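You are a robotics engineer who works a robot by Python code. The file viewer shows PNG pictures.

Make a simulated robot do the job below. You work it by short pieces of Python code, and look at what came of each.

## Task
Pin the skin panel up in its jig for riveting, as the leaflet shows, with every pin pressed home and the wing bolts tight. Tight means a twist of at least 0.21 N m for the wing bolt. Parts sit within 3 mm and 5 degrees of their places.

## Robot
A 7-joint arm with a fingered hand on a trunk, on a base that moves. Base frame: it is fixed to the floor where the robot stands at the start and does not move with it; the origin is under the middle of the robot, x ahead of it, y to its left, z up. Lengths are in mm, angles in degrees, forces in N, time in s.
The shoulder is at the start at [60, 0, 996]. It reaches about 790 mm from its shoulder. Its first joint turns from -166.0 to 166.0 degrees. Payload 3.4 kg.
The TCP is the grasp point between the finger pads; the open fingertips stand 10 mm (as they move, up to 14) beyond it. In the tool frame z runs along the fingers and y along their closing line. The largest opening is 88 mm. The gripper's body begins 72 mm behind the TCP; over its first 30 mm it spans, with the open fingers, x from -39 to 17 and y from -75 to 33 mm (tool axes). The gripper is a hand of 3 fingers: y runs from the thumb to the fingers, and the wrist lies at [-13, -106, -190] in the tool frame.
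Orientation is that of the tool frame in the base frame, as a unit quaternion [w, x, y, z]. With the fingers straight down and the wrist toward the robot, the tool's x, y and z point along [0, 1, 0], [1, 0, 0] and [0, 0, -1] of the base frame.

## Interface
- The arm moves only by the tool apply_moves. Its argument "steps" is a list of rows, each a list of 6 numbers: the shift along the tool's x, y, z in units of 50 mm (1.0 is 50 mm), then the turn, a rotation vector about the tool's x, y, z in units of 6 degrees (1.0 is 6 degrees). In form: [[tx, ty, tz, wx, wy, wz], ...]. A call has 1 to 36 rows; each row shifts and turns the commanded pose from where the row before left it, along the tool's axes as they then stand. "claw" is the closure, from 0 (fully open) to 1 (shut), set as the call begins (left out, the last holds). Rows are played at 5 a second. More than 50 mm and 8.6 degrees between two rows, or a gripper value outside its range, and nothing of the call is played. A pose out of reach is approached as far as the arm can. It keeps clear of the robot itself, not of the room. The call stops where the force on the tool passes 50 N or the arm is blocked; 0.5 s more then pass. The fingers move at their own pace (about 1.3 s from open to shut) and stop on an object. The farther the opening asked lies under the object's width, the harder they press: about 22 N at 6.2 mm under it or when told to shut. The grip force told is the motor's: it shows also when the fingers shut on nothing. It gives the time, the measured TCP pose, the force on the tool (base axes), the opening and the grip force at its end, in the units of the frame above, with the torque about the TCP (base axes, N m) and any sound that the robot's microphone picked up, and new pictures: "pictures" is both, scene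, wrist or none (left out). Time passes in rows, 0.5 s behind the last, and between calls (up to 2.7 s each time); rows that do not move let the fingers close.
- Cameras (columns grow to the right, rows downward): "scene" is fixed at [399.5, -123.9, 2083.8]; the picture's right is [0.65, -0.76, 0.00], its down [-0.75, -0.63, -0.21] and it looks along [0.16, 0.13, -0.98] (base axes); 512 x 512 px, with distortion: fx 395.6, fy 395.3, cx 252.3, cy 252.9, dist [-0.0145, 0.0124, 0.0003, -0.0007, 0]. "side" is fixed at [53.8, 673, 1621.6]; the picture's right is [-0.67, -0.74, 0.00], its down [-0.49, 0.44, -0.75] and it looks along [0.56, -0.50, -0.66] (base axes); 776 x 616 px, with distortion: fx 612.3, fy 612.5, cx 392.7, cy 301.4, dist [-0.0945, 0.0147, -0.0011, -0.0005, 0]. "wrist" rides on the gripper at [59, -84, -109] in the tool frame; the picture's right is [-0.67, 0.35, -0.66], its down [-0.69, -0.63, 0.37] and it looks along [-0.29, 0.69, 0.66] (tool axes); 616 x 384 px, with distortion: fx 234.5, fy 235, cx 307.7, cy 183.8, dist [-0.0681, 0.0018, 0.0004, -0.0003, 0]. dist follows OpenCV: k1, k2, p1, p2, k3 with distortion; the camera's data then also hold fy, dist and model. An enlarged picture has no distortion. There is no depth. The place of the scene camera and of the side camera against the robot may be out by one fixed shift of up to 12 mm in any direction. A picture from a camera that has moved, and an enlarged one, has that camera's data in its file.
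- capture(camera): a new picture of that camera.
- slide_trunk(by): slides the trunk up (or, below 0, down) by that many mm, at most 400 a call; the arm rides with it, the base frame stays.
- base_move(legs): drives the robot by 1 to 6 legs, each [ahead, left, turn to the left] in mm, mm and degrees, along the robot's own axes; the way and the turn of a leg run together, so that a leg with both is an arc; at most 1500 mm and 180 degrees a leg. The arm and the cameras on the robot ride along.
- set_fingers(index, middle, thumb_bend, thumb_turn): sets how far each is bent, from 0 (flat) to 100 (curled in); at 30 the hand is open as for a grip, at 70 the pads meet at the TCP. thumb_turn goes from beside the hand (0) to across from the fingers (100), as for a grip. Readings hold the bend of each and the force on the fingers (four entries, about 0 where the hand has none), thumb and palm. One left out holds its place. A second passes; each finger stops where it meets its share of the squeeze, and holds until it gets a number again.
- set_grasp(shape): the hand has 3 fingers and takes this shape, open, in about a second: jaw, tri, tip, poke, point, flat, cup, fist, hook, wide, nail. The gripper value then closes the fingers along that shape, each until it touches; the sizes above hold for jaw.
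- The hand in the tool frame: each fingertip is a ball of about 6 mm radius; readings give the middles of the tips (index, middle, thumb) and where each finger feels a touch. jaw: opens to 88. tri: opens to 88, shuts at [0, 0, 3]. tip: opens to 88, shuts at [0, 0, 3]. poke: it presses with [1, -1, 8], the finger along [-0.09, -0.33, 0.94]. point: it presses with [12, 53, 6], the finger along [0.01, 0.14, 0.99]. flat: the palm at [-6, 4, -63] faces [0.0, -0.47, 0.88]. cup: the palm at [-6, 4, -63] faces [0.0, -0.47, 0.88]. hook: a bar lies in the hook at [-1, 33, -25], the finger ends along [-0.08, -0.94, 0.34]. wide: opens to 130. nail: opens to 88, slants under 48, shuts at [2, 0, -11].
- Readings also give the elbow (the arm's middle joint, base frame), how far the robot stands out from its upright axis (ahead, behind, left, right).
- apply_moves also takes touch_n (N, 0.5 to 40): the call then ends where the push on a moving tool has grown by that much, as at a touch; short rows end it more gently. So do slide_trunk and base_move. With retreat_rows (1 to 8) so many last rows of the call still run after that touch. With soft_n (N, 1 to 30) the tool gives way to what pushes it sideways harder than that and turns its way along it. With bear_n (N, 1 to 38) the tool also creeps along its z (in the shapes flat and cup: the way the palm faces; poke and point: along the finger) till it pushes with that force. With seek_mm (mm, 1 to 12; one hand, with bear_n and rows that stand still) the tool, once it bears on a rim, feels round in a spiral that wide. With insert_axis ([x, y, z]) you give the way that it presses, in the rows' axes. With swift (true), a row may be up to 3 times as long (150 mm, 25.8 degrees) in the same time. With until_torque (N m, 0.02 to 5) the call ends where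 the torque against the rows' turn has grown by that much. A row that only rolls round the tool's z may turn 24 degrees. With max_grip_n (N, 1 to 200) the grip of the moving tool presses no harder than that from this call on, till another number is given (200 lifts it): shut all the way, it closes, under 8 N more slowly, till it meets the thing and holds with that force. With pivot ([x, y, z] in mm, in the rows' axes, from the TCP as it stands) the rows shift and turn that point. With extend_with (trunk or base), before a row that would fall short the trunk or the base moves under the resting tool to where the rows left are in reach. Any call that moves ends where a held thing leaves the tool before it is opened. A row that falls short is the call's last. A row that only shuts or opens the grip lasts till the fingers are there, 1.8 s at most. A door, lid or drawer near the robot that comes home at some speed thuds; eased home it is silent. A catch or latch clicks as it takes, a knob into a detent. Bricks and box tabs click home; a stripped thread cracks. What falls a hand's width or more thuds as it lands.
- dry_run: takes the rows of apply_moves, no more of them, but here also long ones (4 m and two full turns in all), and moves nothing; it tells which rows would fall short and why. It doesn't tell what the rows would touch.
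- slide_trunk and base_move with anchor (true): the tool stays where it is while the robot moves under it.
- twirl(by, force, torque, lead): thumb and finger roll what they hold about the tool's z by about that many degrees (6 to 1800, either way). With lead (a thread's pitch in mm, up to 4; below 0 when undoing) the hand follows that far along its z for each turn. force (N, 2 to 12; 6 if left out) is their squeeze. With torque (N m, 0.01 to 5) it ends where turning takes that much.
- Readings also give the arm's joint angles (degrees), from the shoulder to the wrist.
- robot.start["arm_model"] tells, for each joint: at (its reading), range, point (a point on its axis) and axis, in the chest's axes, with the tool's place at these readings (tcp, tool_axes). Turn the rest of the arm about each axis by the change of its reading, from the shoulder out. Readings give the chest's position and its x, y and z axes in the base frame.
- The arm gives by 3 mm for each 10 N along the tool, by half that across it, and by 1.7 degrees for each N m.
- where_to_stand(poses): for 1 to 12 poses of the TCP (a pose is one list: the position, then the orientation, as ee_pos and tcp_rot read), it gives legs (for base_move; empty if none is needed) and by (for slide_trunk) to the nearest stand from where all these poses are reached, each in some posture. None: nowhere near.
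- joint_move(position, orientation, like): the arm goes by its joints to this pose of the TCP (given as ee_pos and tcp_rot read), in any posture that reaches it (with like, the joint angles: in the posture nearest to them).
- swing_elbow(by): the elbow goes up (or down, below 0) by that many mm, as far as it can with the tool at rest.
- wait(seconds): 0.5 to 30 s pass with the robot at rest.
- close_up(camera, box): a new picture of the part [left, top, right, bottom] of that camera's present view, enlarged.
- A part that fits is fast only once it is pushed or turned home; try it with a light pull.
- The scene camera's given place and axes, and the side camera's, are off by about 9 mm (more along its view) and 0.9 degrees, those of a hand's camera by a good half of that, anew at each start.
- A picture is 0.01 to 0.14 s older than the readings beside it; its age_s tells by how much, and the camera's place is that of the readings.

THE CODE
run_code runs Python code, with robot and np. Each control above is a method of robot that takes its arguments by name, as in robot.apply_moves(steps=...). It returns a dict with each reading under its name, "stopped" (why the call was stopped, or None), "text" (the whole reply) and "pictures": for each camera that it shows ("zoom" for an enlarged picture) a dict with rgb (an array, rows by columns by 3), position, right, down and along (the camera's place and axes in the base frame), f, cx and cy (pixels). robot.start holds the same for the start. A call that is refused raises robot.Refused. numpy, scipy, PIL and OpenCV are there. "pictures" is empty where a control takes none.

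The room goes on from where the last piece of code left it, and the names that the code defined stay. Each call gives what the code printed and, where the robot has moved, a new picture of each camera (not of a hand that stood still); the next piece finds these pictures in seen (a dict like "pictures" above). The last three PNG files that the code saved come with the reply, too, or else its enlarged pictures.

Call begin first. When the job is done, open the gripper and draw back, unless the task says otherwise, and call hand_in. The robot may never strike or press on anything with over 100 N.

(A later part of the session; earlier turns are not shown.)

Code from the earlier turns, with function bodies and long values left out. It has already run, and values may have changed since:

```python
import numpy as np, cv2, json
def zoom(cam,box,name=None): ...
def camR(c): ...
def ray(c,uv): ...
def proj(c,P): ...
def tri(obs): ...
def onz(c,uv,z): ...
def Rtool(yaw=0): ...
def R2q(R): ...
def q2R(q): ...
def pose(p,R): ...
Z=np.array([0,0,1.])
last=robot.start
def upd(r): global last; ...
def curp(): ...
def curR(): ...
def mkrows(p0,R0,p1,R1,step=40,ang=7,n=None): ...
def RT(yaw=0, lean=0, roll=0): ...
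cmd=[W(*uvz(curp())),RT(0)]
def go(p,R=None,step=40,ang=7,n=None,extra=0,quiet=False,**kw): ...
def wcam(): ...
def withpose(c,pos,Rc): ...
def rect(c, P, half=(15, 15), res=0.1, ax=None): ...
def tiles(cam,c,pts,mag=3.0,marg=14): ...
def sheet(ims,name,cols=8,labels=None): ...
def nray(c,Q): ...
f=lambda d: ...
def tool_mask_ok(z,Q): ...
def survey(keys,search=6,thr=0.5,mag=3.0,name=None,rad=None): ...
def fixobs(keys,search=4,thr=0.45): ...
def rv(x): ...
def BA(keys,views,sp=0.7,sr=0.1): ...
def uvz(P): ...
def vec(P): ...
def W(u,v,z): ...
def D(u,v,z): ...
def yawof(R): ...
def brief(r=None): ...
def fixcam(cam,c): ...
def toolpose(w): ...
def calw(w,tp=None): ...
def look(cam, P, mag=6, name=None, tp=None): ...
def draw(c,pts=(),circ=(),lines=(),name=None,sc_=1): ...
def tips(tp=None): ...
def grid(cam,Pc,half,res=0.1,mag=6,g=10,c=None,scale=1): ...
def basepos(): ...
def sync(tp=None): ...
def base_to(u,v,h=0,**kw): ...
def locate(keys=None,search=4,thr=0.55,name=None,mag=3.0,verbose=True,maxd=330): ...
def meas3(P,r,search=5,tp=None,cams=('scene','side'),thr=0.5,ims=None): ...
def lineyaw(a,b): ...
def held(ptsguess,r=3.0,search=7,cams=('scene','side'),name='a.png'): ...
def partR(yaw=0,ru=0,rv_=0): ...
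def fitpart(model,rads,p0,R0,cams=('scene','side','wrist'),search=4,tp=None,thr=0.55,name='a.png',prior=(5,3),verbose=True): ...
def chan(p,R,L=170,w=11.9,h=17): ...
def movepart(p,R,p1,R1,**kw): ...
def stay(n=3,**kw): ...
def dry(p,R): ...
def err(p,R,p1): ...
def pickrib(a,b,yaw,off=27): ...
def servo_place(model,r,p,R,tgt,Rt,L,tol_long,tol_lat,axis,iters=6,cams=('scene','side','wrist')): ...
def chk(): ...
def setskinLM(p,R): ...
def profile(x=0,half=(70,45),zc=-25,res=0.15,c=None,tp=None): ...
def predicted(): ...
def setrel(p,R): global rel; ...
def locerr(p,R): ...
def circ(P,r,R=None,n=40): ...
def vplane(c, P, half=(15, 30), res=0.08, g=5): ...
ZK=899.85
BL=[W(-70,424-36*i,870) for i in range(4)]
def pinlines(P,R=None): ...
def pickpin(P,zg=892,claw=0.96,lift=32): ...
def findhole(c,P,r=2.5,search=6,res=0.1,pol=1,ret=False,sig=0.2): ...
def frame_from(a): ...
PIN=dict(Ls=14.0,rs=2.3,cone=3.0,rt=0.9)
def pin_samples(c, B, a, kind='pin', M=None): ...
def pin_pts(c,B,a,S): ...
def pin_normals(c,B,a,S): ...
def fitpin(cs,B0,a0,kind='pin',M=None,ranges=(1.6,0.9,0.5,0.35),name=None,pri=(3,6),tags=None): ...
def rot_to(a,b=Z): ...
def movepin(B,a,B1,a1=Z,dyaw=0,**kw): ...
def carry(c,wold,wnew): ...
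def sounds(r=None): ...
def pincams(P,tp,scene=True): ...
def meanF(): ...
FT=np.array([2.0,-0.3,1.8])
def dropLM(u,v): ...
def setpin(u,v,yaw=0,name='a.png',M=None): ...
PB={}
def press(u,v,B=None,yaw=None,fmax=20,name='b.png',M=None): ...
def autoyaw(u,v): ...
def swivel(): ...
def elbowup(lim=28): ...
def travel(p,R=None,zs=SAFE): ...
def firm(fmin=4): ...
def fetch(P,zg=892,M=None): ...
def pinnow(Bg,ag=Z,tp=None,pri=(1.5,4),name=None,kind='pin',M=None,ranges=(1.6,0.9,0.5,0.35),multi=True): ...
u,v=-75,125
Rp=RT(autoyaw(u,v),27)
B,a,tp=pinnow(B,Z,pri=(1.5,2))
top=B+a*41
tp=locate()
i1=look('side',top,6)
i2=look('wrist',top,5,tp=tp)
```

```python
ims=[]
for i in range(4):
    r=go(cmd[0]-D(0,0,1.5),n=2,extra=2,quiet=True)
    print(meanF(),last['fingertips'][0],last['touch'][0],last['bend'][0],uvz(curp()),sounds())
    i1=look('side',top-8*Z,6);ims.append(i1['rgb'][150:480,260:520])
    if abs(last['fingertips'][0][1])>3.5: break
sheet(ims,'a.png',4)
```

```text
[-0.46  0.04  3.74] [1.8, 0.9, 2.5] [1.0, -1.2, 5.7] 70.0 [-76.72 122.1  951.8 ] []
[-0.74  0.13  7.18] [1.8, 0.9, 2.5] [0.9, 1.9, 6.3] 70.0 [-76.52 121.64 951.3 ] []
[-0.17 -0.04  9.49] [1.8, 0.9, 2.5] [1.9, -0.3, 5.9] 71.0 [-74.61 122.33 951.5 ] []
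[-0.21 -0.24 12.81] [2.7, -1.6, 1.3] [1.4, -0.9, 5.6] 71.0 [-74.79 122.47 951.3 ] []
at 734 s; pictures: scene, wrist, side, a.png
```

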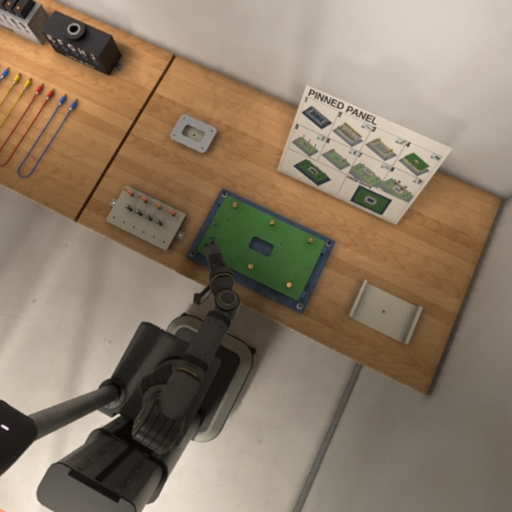

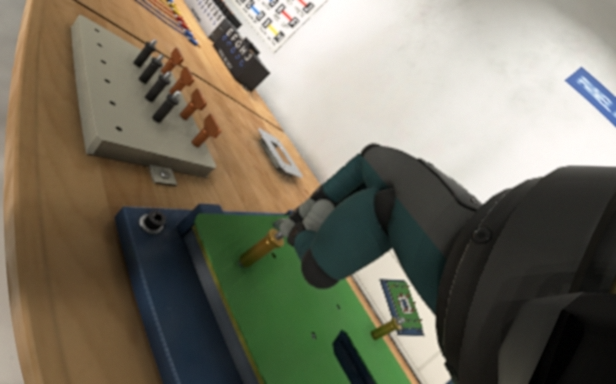

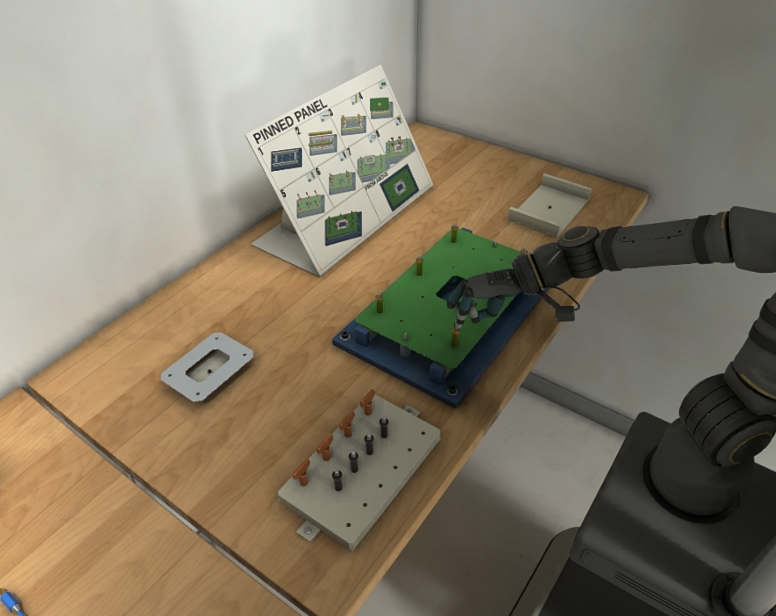

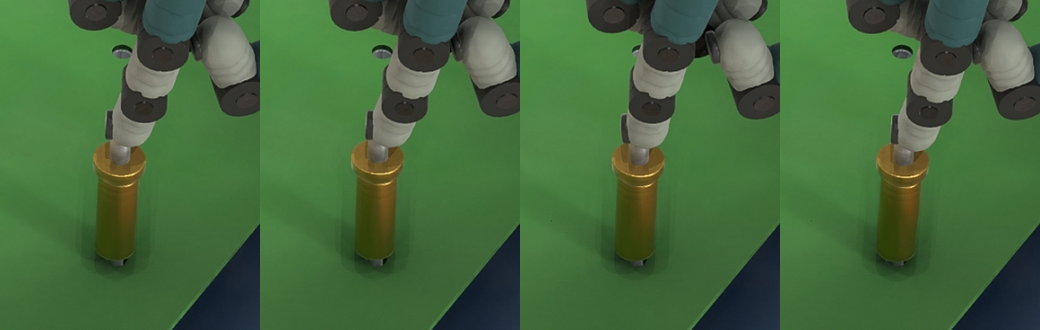

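```python
ims=[]
fw=cmd[1][:,1].copy();fw[2]=0;fw/=np.linalg.norm(fw)
for i in range(4):
    r=go(cmd[0]-D(0,0,1.5)+0.3*fw,n=2,extra=2,quiet=True)
    print(meanF(),last['fingertips'][0],last['touch'][0],last['bend'][0],uvz(curp()),sounds())
    i1=look('side',top-8*Z,6);ims.append(i1['rgb'][150:480,260:520])
    if abs(last['fingertips'][0][1])>4.5: break
sheet(ims,'a.png',4)
```

```text
[-0.37 -0.28 13.17] [1.9, 1.1, 2.9] [1.0, 0.0, 6.1] 71.0 [-75.18 122.97 950.5 ] []
[-0.71 -0.08 10.53] [1.5, -0.3, 3.0] [1.4, -0.4, 6.1] 71.0 [-76.45 123.27 947.5 ] {'heard': 'snap'}
[-1.01 -0.22 11.71] [2.0, 1.9, 2.9] [1.8, 0.3, 5.4] 71.0 [-75.59 122.55 946.3 ] []
[ 0.59  0.51 13.68] [2.5, -2.3, 0.9] [1.7, -2.2, 4.2] 72.0 [-74.79 122.47 946.4 ] []
at 738 s; pictures: scene, wrist, side, a.png
```

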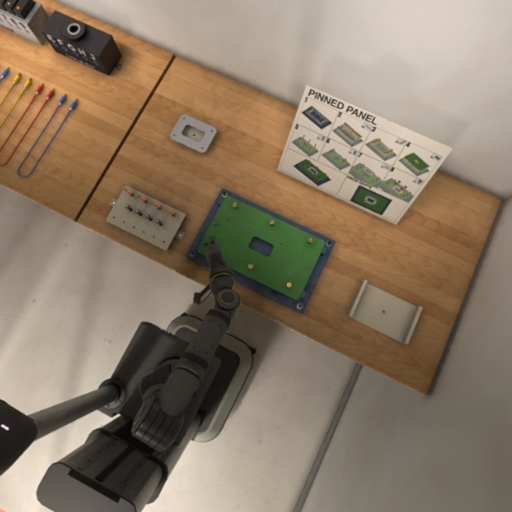

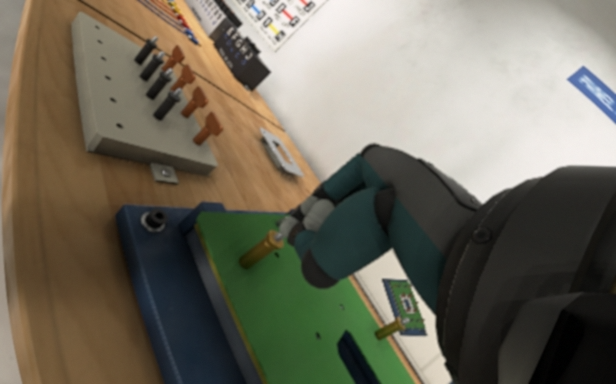

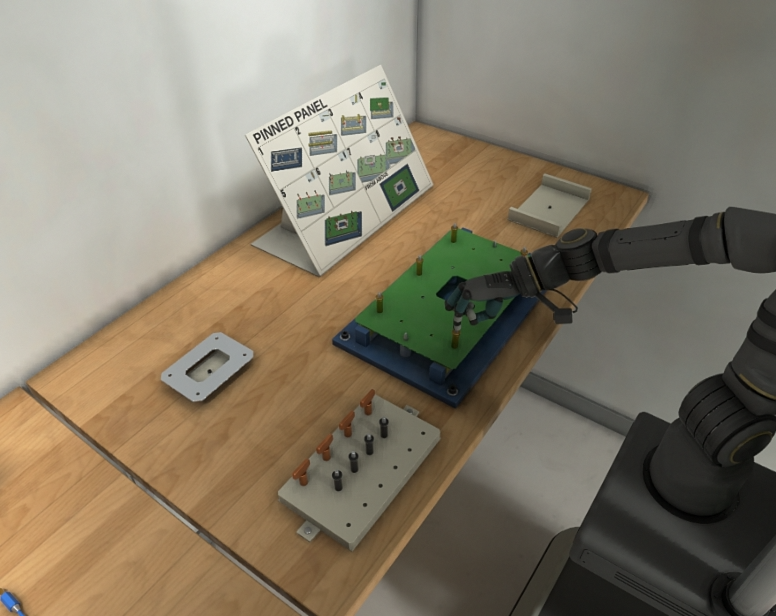

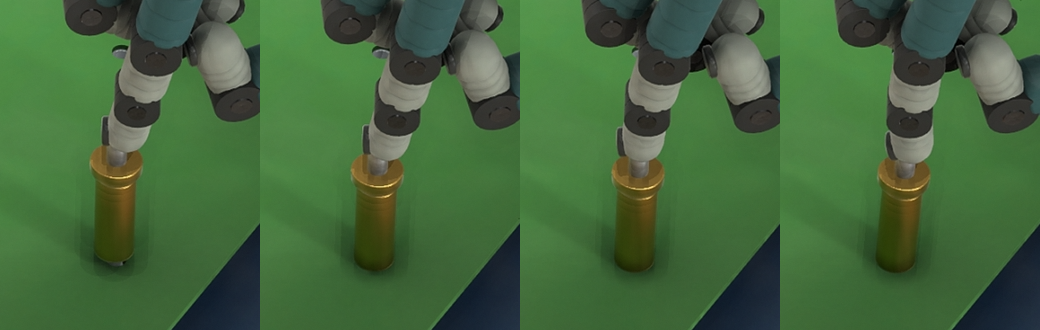

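```python
for i in range(4):
    r=go(cmd[0]-D(0,0,1.5),n=2,extra=2,quiet=True)
    print(meanF(),last['fingertips'][0],uvz(curp()),sounds())
    if meanF()[2]>18.5 or abs(last['fingertips'][0][1])>4.5: break
go(cmd[0]+D(0,0,35),step=6,extra=2,quiet=True)
B,a,tp=pinnow(W(u,v,ZK+1),Z,pri=(1.5,2),name='a.png');sync(tp)
PB[(u,v)]=B
def press(u,v,B=None,yaw=None,fmax=18.5,name='b.png',M=None):
    yaw=autoyaw(u,v) if yaw is None else yaw
    Hh=W(u,v,ZK);Rp=RT(yaw,27)
    fw=Rp[:,1].copy();fw[2]=0;fw/=np.linalg.norm(fw)
    if last['shape']!='poke':
        if cmd[0][2]<965: go(cmd[0]+D(0,0,970-cmd[0][2]),step=10,quiet=True)
        upd(robot.set_grasp(shape='poke'))
    zB=ZK+7 if B is None else B[2]
    top=W(u,v,zB+41)
    T0=top+D(0,0,6+6)-Rp@FT
    if np.linalg.norm((T0-cmd[0])[:2])>15: travel(T0,Rp,zs=990)
    else: go(np.array([T0[0],T0[1],max(975,cmd[0][2])]),Rp,step=15,ang=5,quiet=True)
    go(T0,Rp,step=8,ang=4,extra=3,quiet=True)
    if np.linalg.norm(curp()-cmd[0])>4: raise Exception('short')
    B,a,tp=pinnow(W(u,v,zB) if B is None else B,Z,pri=(1.5,2),M=M);sync(tp)
    top=B+a*41;top=0.7*top+0.3*W(u,v,top[2])+0.6*fw
    go(top+D(0,0,6+1)-Rp@FT,Rp,step=2,extra=2,quiet=True)
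    tp=locate(verbose=False);e=tp[0]+tp[1]@FT-top;e[2]=0;print('   finger off',vec(e))
    z0=cmd[0][2];snap=False
    r=go(cmd[0]-D(0,0,3)-0.7*e,step=1,extra=2,quiet=True)
    while z0-cmd[0][2]<30 and not r['stopped']:
        r=go(cmd[0]-D(0,0,1.5)+(0.1*fw if not snap else 0),n=2,extra=2,quiet=True);s=sounds()
        snap=snap or ('snap' in str(s))
        print('    ',meanF(),last['fingertips'][0],s or '')
        ft=np.array(last['fingertips'][0])-FT
        if np.hypot(*meanF()[:2])>6 or np.hypot(ft[0],ft[1])>5 or (meanF()[2]<2 and z0-cmd[0][2]>14): print('   side force or slip');break
        if meanF()[2]>(fmax if snap else 26): break
    print('   snap',snap,'J',last['joint angles'][4:])
    go(cmd[0]+D(0,0,35),step=6,extra=2,quiet=True)
    B,a,tp=pinnow(W(u,v,ZK+1 if snap else ZK+5),Z,pri=(1.5,2),name=name,M=M);sync(tp)
    return B
if B[2]<901.5:
    PB[(-75,0)]=press(-75,0,PB[(-75,0)])
```

```text
[ 1.71  3.95 21.48] [3.0, -4.9, -0.3] [-73.6  124.04 947.  ] []
   pin B [-75.31 124.73 901.26] a [-0.02 -0.01  1.  ] [60, 58] tip [-75.08 124.86 886.26] TCP [-73.87 124.05 974.46]
   pin B [-74.95  -0.5  907.18] a [ 0.02 -0.04  1.  ] [61, 65] tip [-75.23   0.04 892.19] TCP [-75.39  -2.89 961.79]
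   finger off [-0.46  0.45  0.  ]
     [ 0.16 -0.07  3.99] [1.9, 0.0, 1.6] 
     [0.61 0.45 7.41] [2.6, -6.3, -1.2] 
   side force or slip
   snap False J [64.3, 29.2, -99.9]
   pin B [-75.22  -0.15 906.34] a [-0.01  0.    1.  ] [70, 66] tip [-75.12  -0.19 891.34] TCP [-73.43  -3.39 985.96]
at 752 s; pictures: scene, wrist, side, a.png, b.png
```

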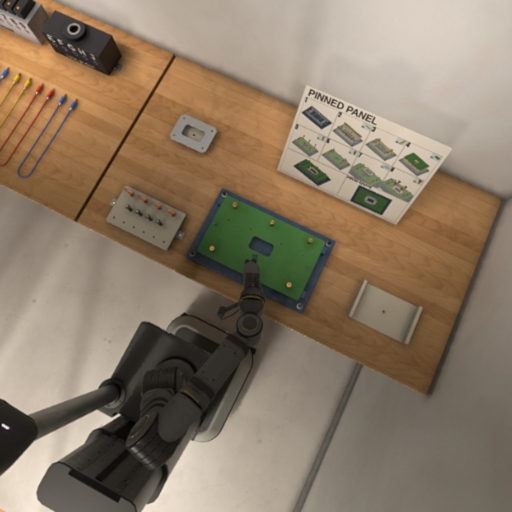

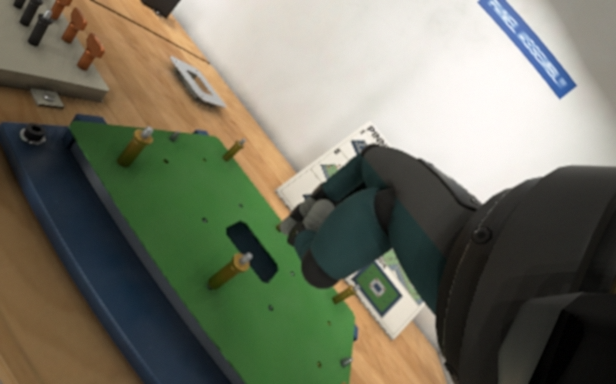

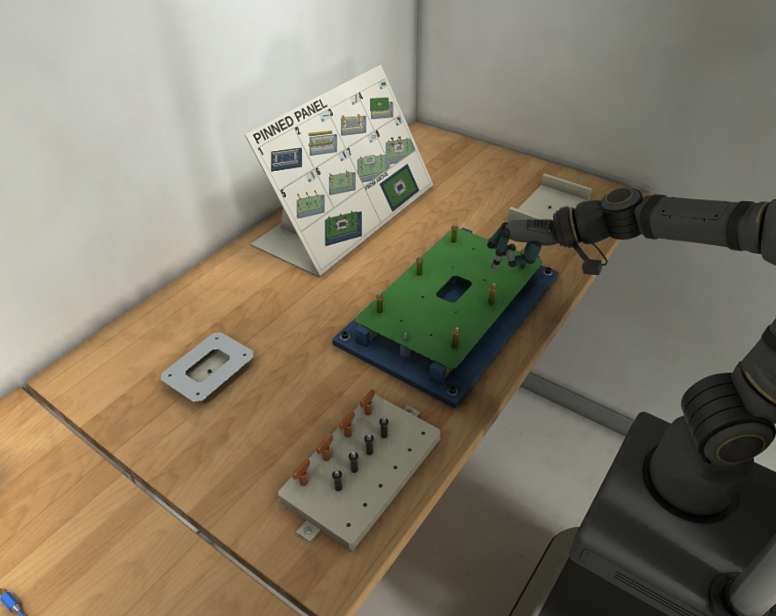

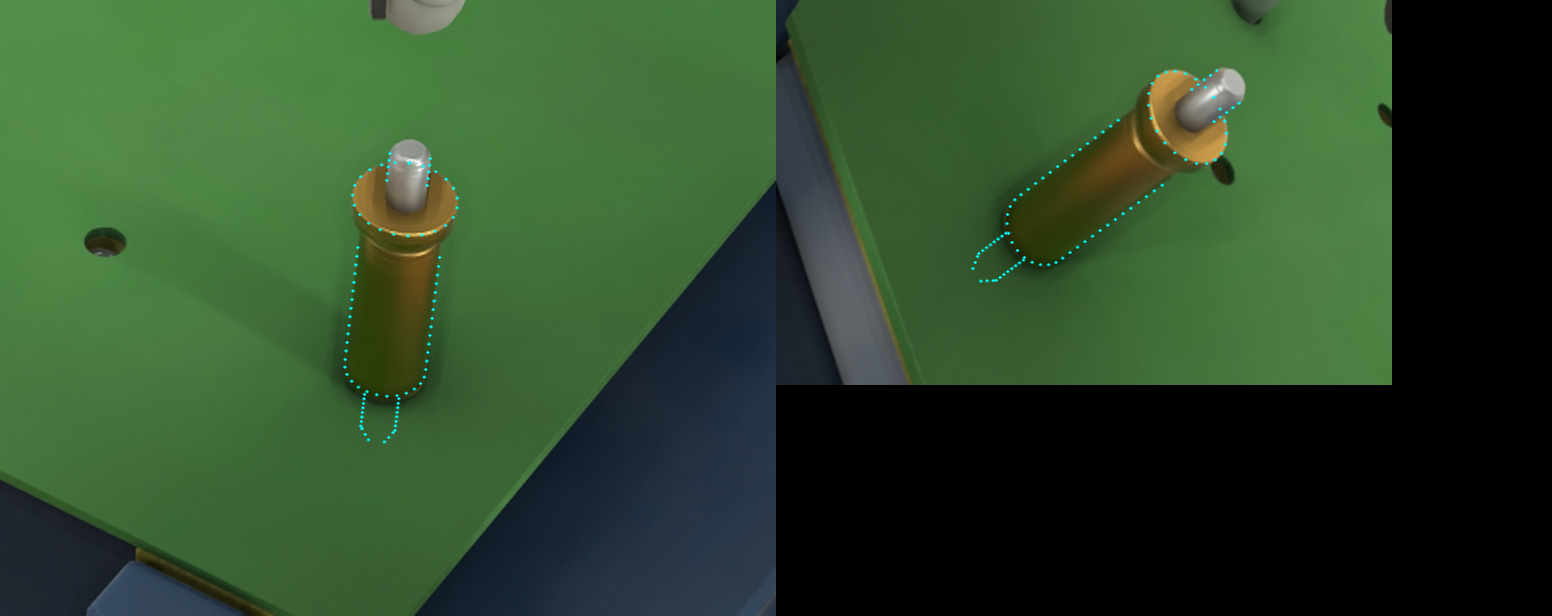

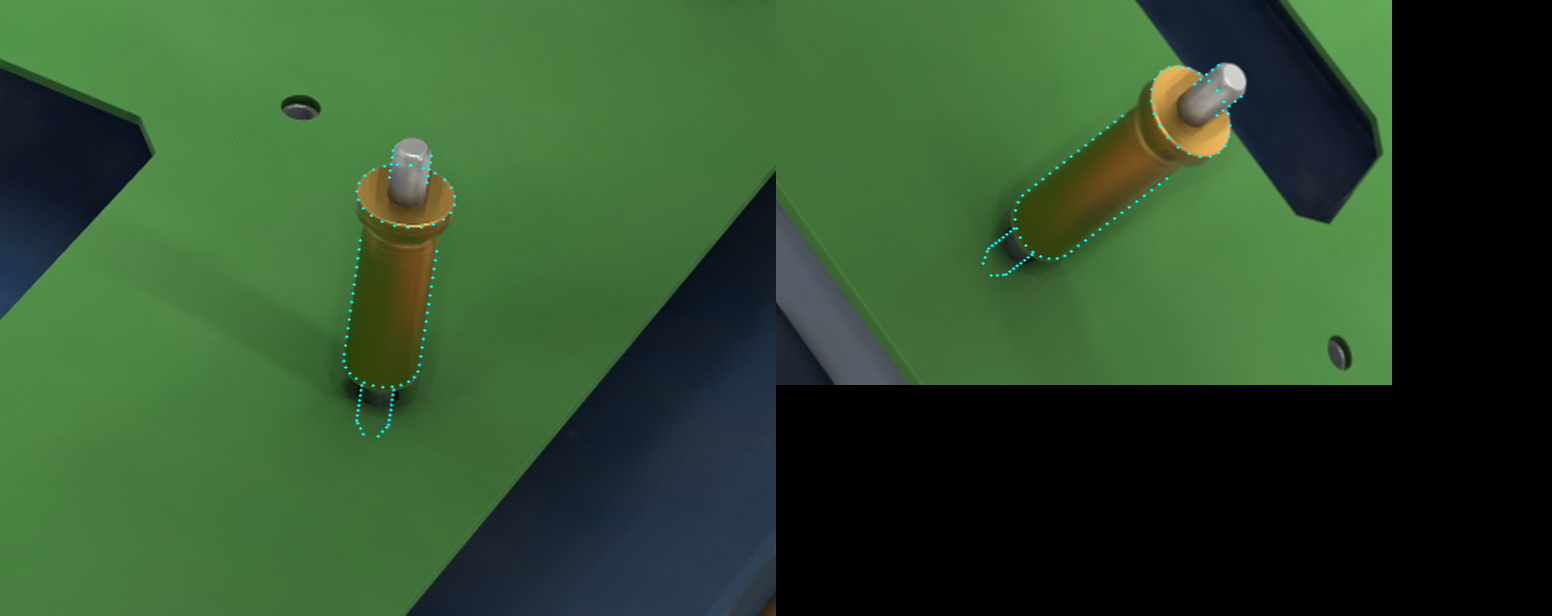

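```python
PB[(-75,0)]=press(-75,0,PB[(-75,0)])
```

```text
pin B [-75.21  -0.12 906.31] a [-0.01  0.    1.  ] [67, 62] tip [-75.12  -0.15 891.31] TCP [-75.01  -1.92 961.02]
   finger off [0.03 0.49 0.  ]
     [0.37 0.47 5.09] [2.1, 1.1, 3.0] 
     [1.47 0.84 1.3 ] [1.7, -1.1, 2.0] 
     [1.08 0.05 0.92] [2.1, -0.6, 2.1] 
     [0.78 0.26 0.16] [2.1, 0.9, 3.2] 
     [0.6  0.33 1.13] [2.1, 0.9, 3.2] 
     [0.57 0.08 4.11] [2.1, 0.9, 3.2] 
     [0.83 0.53 5.73] [2.1, 0.9, 3.2] 
     [1.88 0.52 8.95] [2.1, 0.0, 2.1] 
     [ 1.55 -0.26 10.74] [1.4, 2.2, 2.4] 
     [ 1.55  0.56 13.01] [1.6, 1.8, 2.9] 
     [2.39 0.74 6.34] [1.4, 3.2, 2.5] 
     [3.96 1.32 4.59] [1.4, 3.2, 2.5] 
     [4.13 1.59 4.29] [1.4, 3.2, 2.5] 
     [5.38 1.65 4.77] [1.4, 3.2, 2.5] 
     [5.29 1.78 4.78] [1.4, 3.2, 2.5] 
     [5.88 1.64 6.08] [1.4, 3.2, 2.5] 
   side force or slip
   snap False J [70.9, 27.7, -108.9]
   pin B [-75.53  -0.15 905.51] a [-0.02 -0.01  1.  ] [59, 55] tip [-75.18  -0.06 890.52] TCP [-72.94  -1.62 962.66]
at 776 s; pictures: scene, wrist, side, b.png
```

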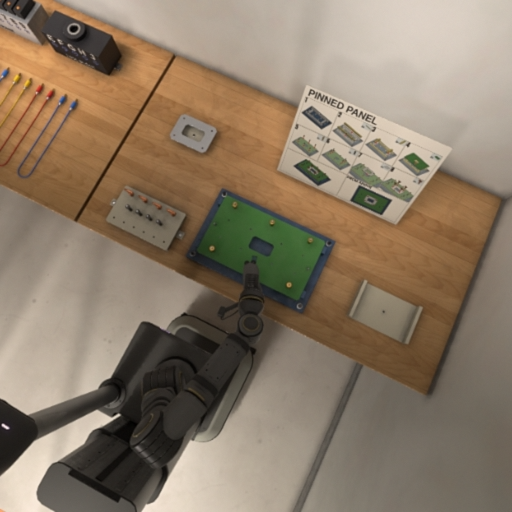

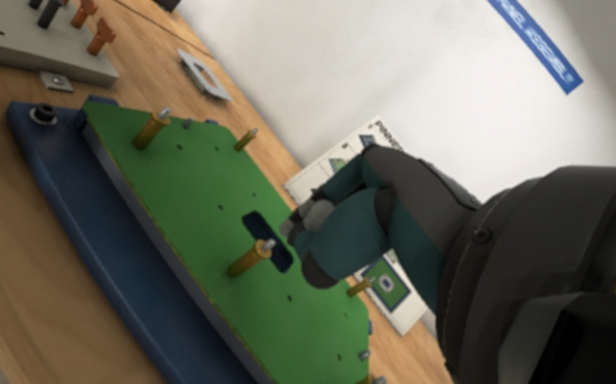

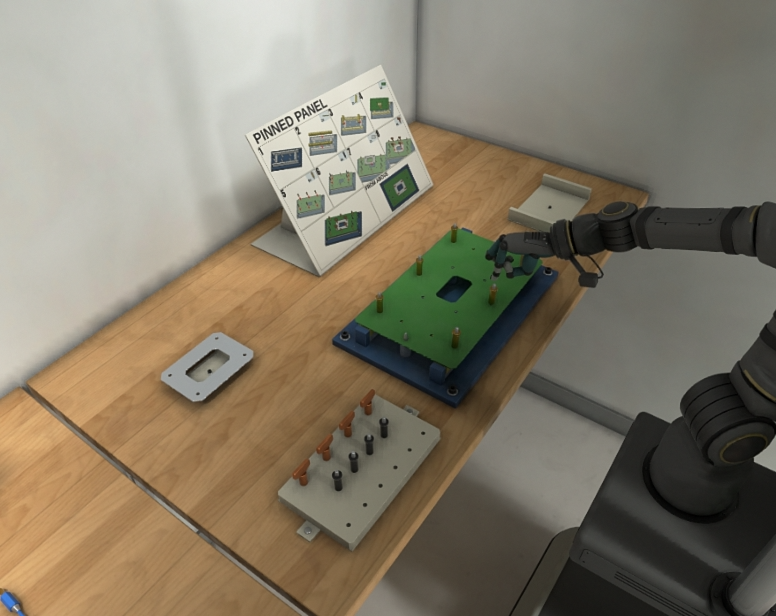

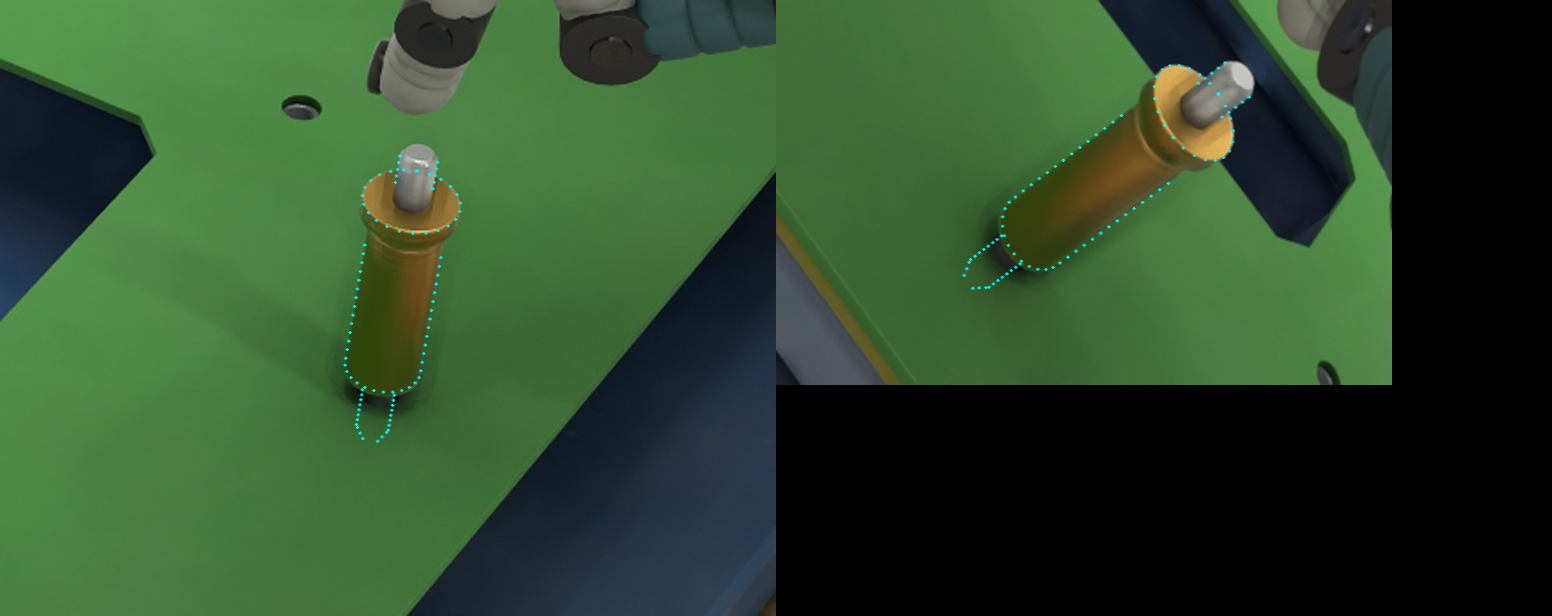

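```python
def press(u,v,B=None,yaw=None,zend=937.8,name='b.png',M=None,bias=0.0):
    yaw=autoyaw(u,v) if yaw is None else yaw
    Hh=W(u,v,ZK);Rp=RT(yaw,27)
    fw=Rp[:,1].copy();fw[2]=0;fw/=np.linalg.norm(fw)
    if last['shape']!='poke':
        if cmd[0][2]<965: go(cmd[0]+D(0,0,970-cmd[0][2]),step=10,quiet=True)
        upd(robot.set_grasp(shape='poke'))
    zB=ZK+7 if B is None else B[2]
    top=W(u,v,zB+41)
    T0=top+D(0,0,6+6)-Rp@FT
    if np.linalg.norm((T0-cmd[0])[:2])>15: travel(T0,Rp,zs=990)
    elif np.linalg.norm(Rp-cmd[1])>0.1: go(np.array([T0[0],T0[1],max(975,cmd[0][2])]),Rp,step=15,ang=5,quiet=True)
    go(T0,Rp,step=8,ang=4,extra=3,quiet=True)
    if np.linalg.norm(curp()-cmd[0])>4: raise Exception('short')
    B,a,tp=pinnow(W(u,v,zB) if B is None else B,Z,pri=(1.5,2),M=M);sync(tp)
    top=B+a*41;top=0.7*top+0.3*W(u-0.3,v-0.2,top[2])+bias*fw
    go(top+D(0,0,6+1)-Rp@FT,Rp,step=2,extra=2,quiet=True)
    tp=locate(verbose=False);e=tp[0]+tp[1]@FT-top;e[2]=0;print('   finger off',vec(e))
    go(cmd[0]-0.7*e-D(0,0,1),n=1,extra=1,quiet=True)
    dz=(cmd[0]+Rp@FT)[2]-zend
    r=go(cmd[0]-D(0,0,dz),n=5,extra=2,quiet=True);s=sounds();snap='snap' in str(s)
    print('   press',meanF(),last['fingertips'][0],s,r['stopped'])
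    if np.hypot(*meanF()[:2])<3.5 and 8<meanF()[2]<17:
        r=go(cmd[0]-D(0,0,(20-meanF()[2])/2.2),n=2,extra=2,quiet=True);s=sounds();snap=snap or 'snap' in str(s)
        print('   more',meanF(),last['fingertips'][0],s,r['stopped'])
    go(cmd[0]+D(0,0,35),step=6,extra=2,quiet=True)
    B,a,tp=pinnow(W(u,v,ZK+1 if snap else ZK+5),Z,pri=(1.5,2),name=name,M=M);sync(tp)
    return B
PB[(-75,0)]=press(-75,0,PB[(-75,0)])
```

```text
pin B [-75.45  -0.23 905.42] a [-0.02 -0.01  1.  ] [56, 56] tip [-75.11  -0.14 890.43] TCP [-74.99  -2.35 960.91]
   finger off [0.27 0.02 0.  ]
   press [-1.57  0.14 16.91] [1.1, 2.0, 2.5] {'heard': 'snap'} None
   more [-0.07  0.75 22.16] [2.3, 0.9, 3.6] [] None
   pin B [-75.12  -0.2  901.07] a [-0.  0.  1.] [54, 53] tip [-75.06  -0.21 886.07] TCP [-75.97  -2.55 972.29]
at 784 s; pictures: scene, wrist, side, b.png
```

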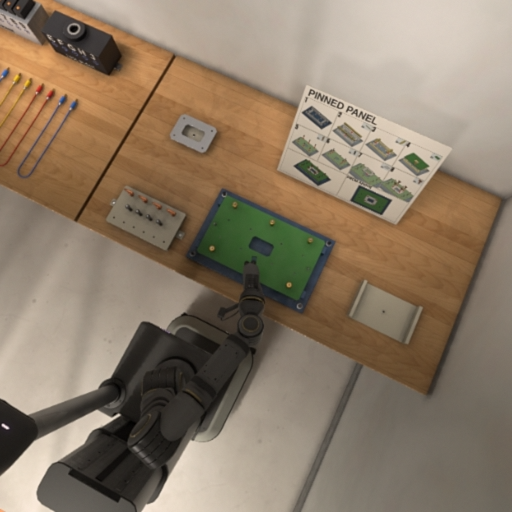

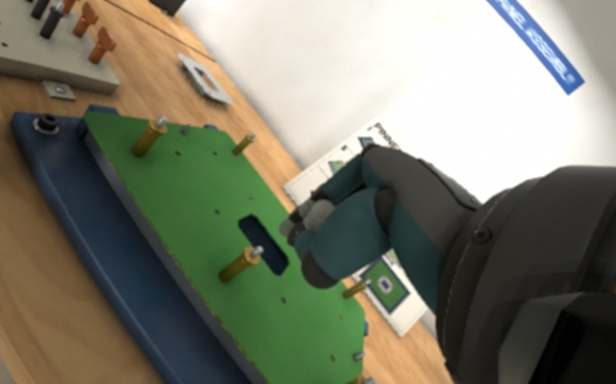

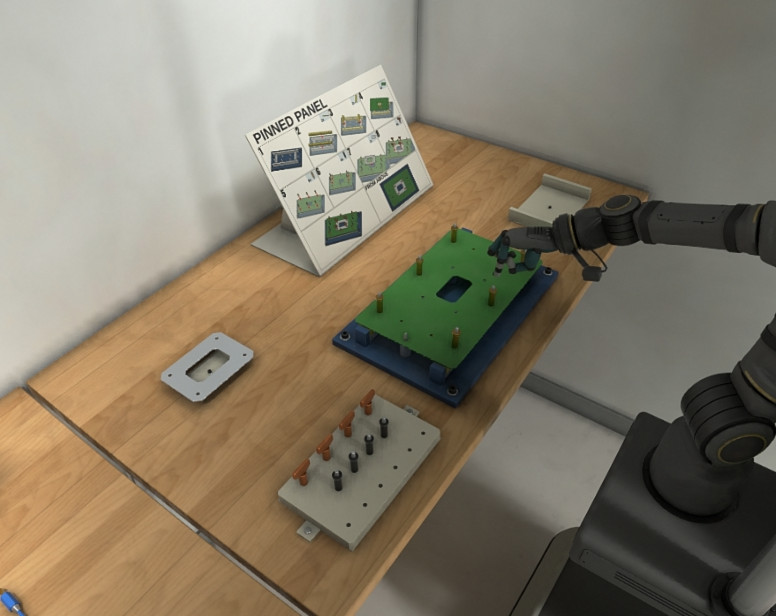

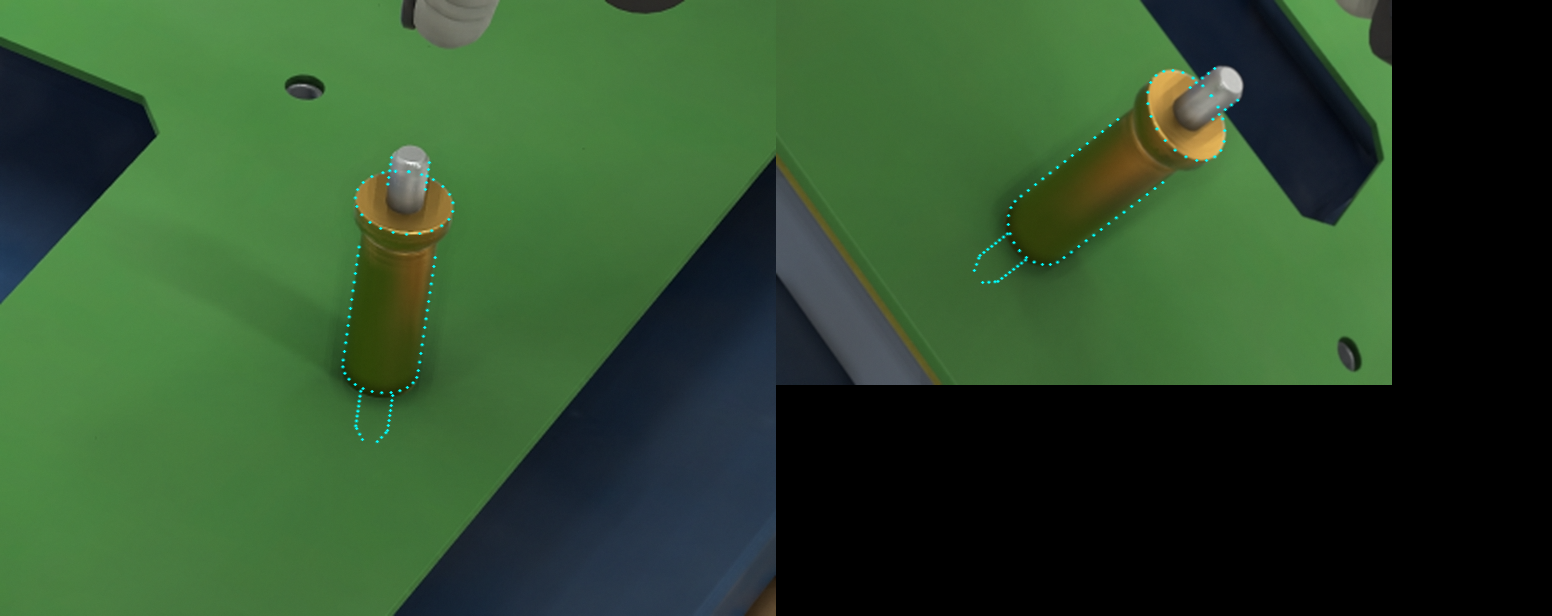

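```python
PB[(-75,-125)]=press(-75,-125,PB[(-75,-125)])
brief()
```

```text
pin B [ -74.86 -125.16  906.66] a [0.03 0.01 1.  ] [58, 63] tip [ -75.24 -125.31  891.67] TCP [ -75.97 -126.86  962.71]
   finger off [1.38 0.27 0.  ]
   press [ 0.09 -0.03 24.01] [1.0, 5.6, 3.7] [] None
   pin B [ -75.35 -124.94  901.04] a [-0.01 -0.01  1.  ] [61, 46] tip [ -75.22 -124.86  886.04] TCP [ -75.05 -126.91  973.77]
t 792.7 uvz [ -75.24 -127.55  974.3 ] yaw 5.6 F [ 0.38  0.32 -0.1 ] M [-0.   -0.05  0.  ] w 0.1 g 0.1 stop None J [-38.6 -13.1 -76.  118.2  64.7  33.7 -94.9]
at 793 s; pictures: scene, wrist, side, b.png
```

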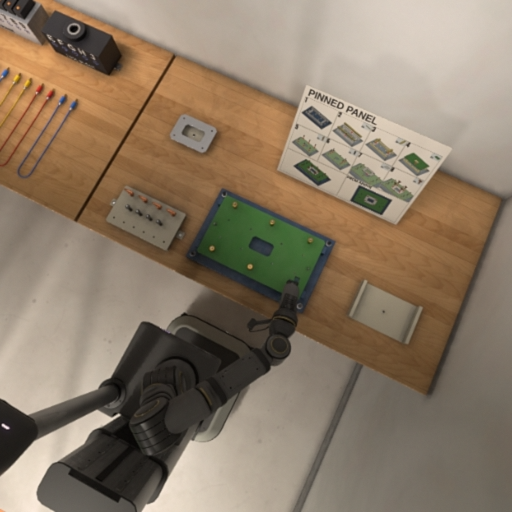

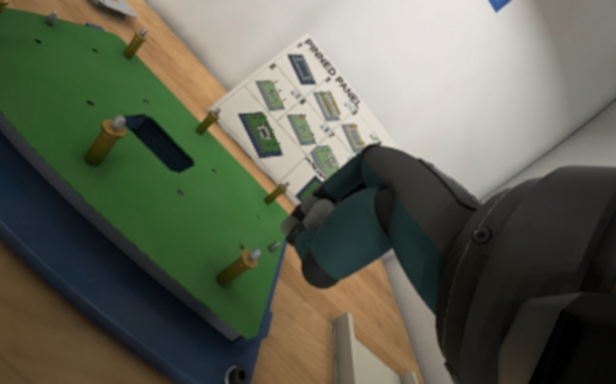

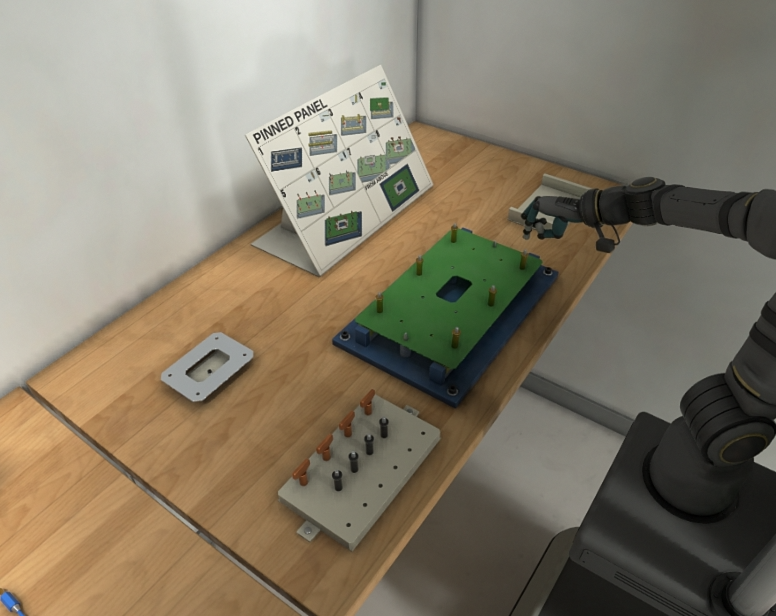

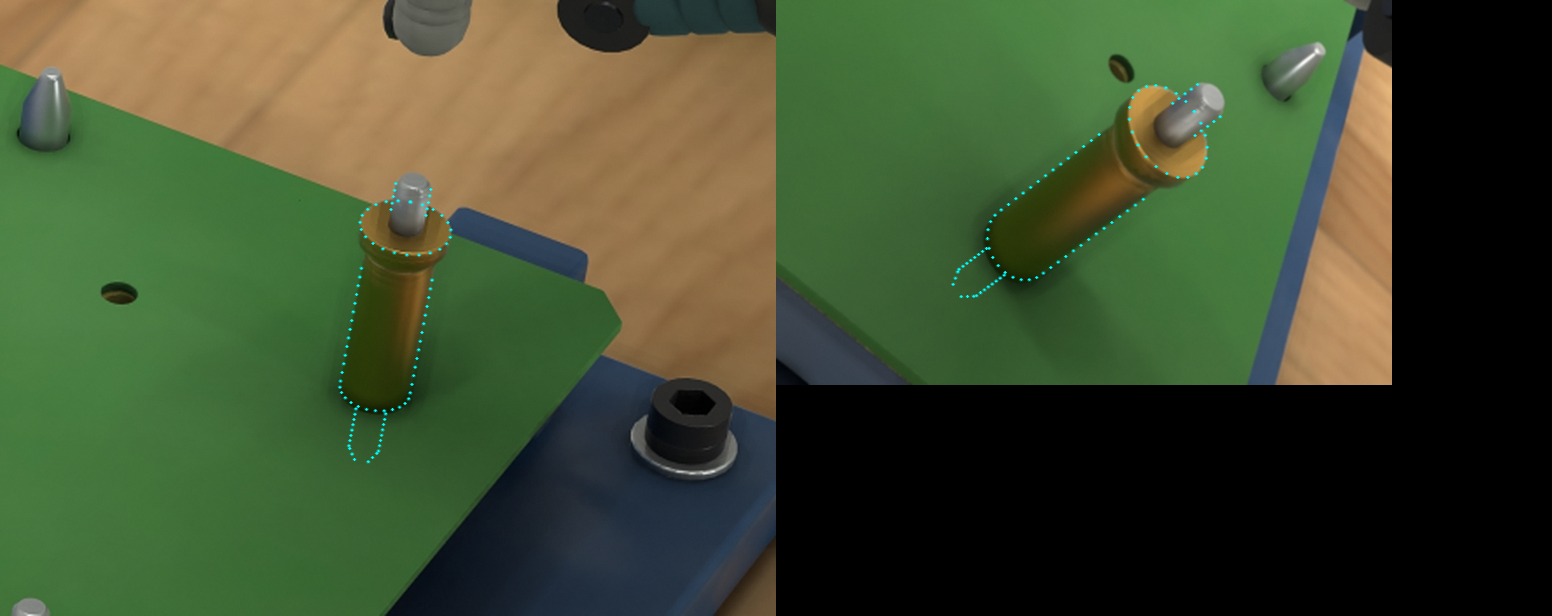

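```python
go(cmd[0]+D(0,0,30),step=15,quiet=True)
travel(W(-75,100,1010),RT(0),zs=1010);brief();print(swivel())
print([uvz(b) for b in BL])
fetch(BL[3]);brief()
```

```text
t 796.5 uvz [ -76.04  100.06 1011.6 ] yaw 0.0 F [ 0.31  0.44 -0.1 ] M [-0.   -0.02  0.02] w 0.1 g 0.1 stop None J [ -2.6 -10.3   2.2 106.3  -3.4  46.9   6.1]
-0.09151149270023111
[array([-70., 424., 870.]), array([-70., 388., 870.]), array([-70., 352., 870.]), array([-70., 316., 870.])]
   rack offset [  6.88  -4.71 -13.24] [44]
t 809.1 uvz [-71.77 316.   891.6 ] yaw -0.0 F [ 0.16  0.68 -0.1 ] M [ 0.    0.01 -0.03] w 6.5 g 8.9 stop None J [-19.8  14.1  21.2 101.8 -42.1  42.5  65.1]
    [[7.2, 7.3, 3.3], [-7.3, 8.9, 2.9], [-0.2, -8.0, 2.3]] [2.8, 4.3, 0.1, 0.0, 5.6, 0.1]
   lifted [[6.6, 5.7, 2.3], [-8.2, 8.5, 3.1], [-0.2, -8.0, 2.3]] [3.1, 5.5, 0.0, 0.0, 7.4, 0.0]
t 811.2 uvz [-70.46 316.31 915.6 ] yaw -0.1 F [-1.05  0.76 -0.7 ] M [-0.03 -0.01  0.  ] w 7.1 g 10.9 stop None J [-19.   12.5  22.   99.3 -38.8  45.5  61.1]
at 811 s; pictures: scene, wrist, side, c.png
```

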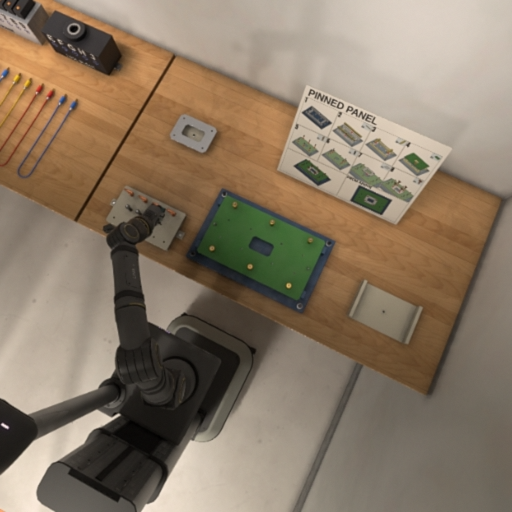

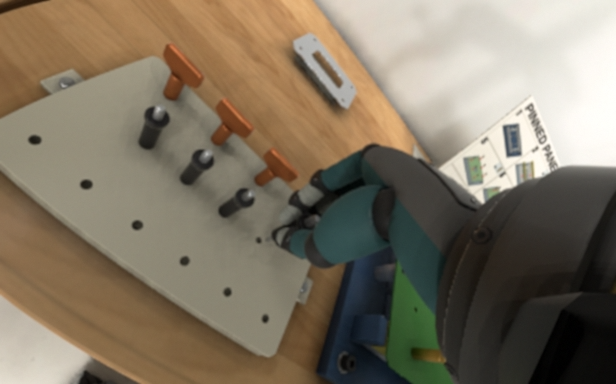

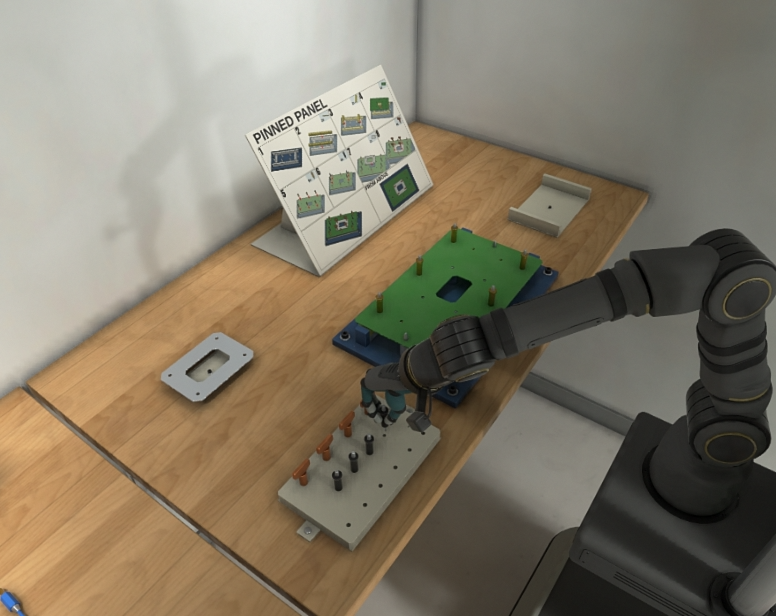

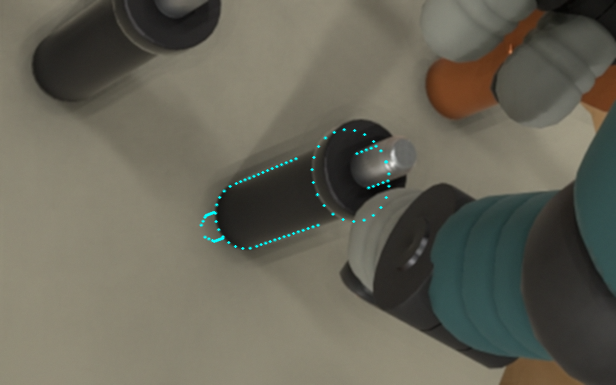

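```python
print(PIN)
u,v,yaw=30,-125,10
Hh=W(u,v,ZK);R=RT(yaw)
T0=Hh+Z*(15+8+22)-R[:,1]*1.2
travel(T0,R)
go(T0,R,step=12,extra=3)
print(last['finger forces'],last['fingertips'])
tp=locate();sync(tp)
B,a,tp=pinnow(tp[0]+tp[1]@np.array([0,1.2,22]),Z,tp=tp,name='a.png',ranges=(2.5,1.6,0.9,0.5,0.35))
```

```text
{'Ls': 15.0, 'rs': 2.35, 'cone': 3.0, 'rt': 0.9}
t 818.3 uvz [  29.61 -123.71  943.1 ] yaw 9.9 F [ 0.19  0.37 -0.2 ] M [0.04 0.   0.02] w 7.0 g 11.3 stop None J [ 28.6  28.    1.4  71.6  26.7  53.3 -48.8]
[2.3, 6.6, 0.1, 0.0, 7.3, 0.1] [[6.6, 4.9, 2.3], [-8.2, 8.0, 2.4], [0.3, -8.2, 1.9]]
locate n 5 uvz [  29.65 -124.44  943.07] yaw 9.94 corr [-0.03 -0.16 -0.47] [ 0.82  0.33 -0.61] maxres 0.5
   pin B [  30.63 -125.73  923.64] a [ 0.06 -0.01  1.  ] [37, 48] tip [  29.79 -125.65  908.67] TCP [  29.65 -124.44  943.07]
at 818 s; pictures: scene, wrist, side, a.png
```

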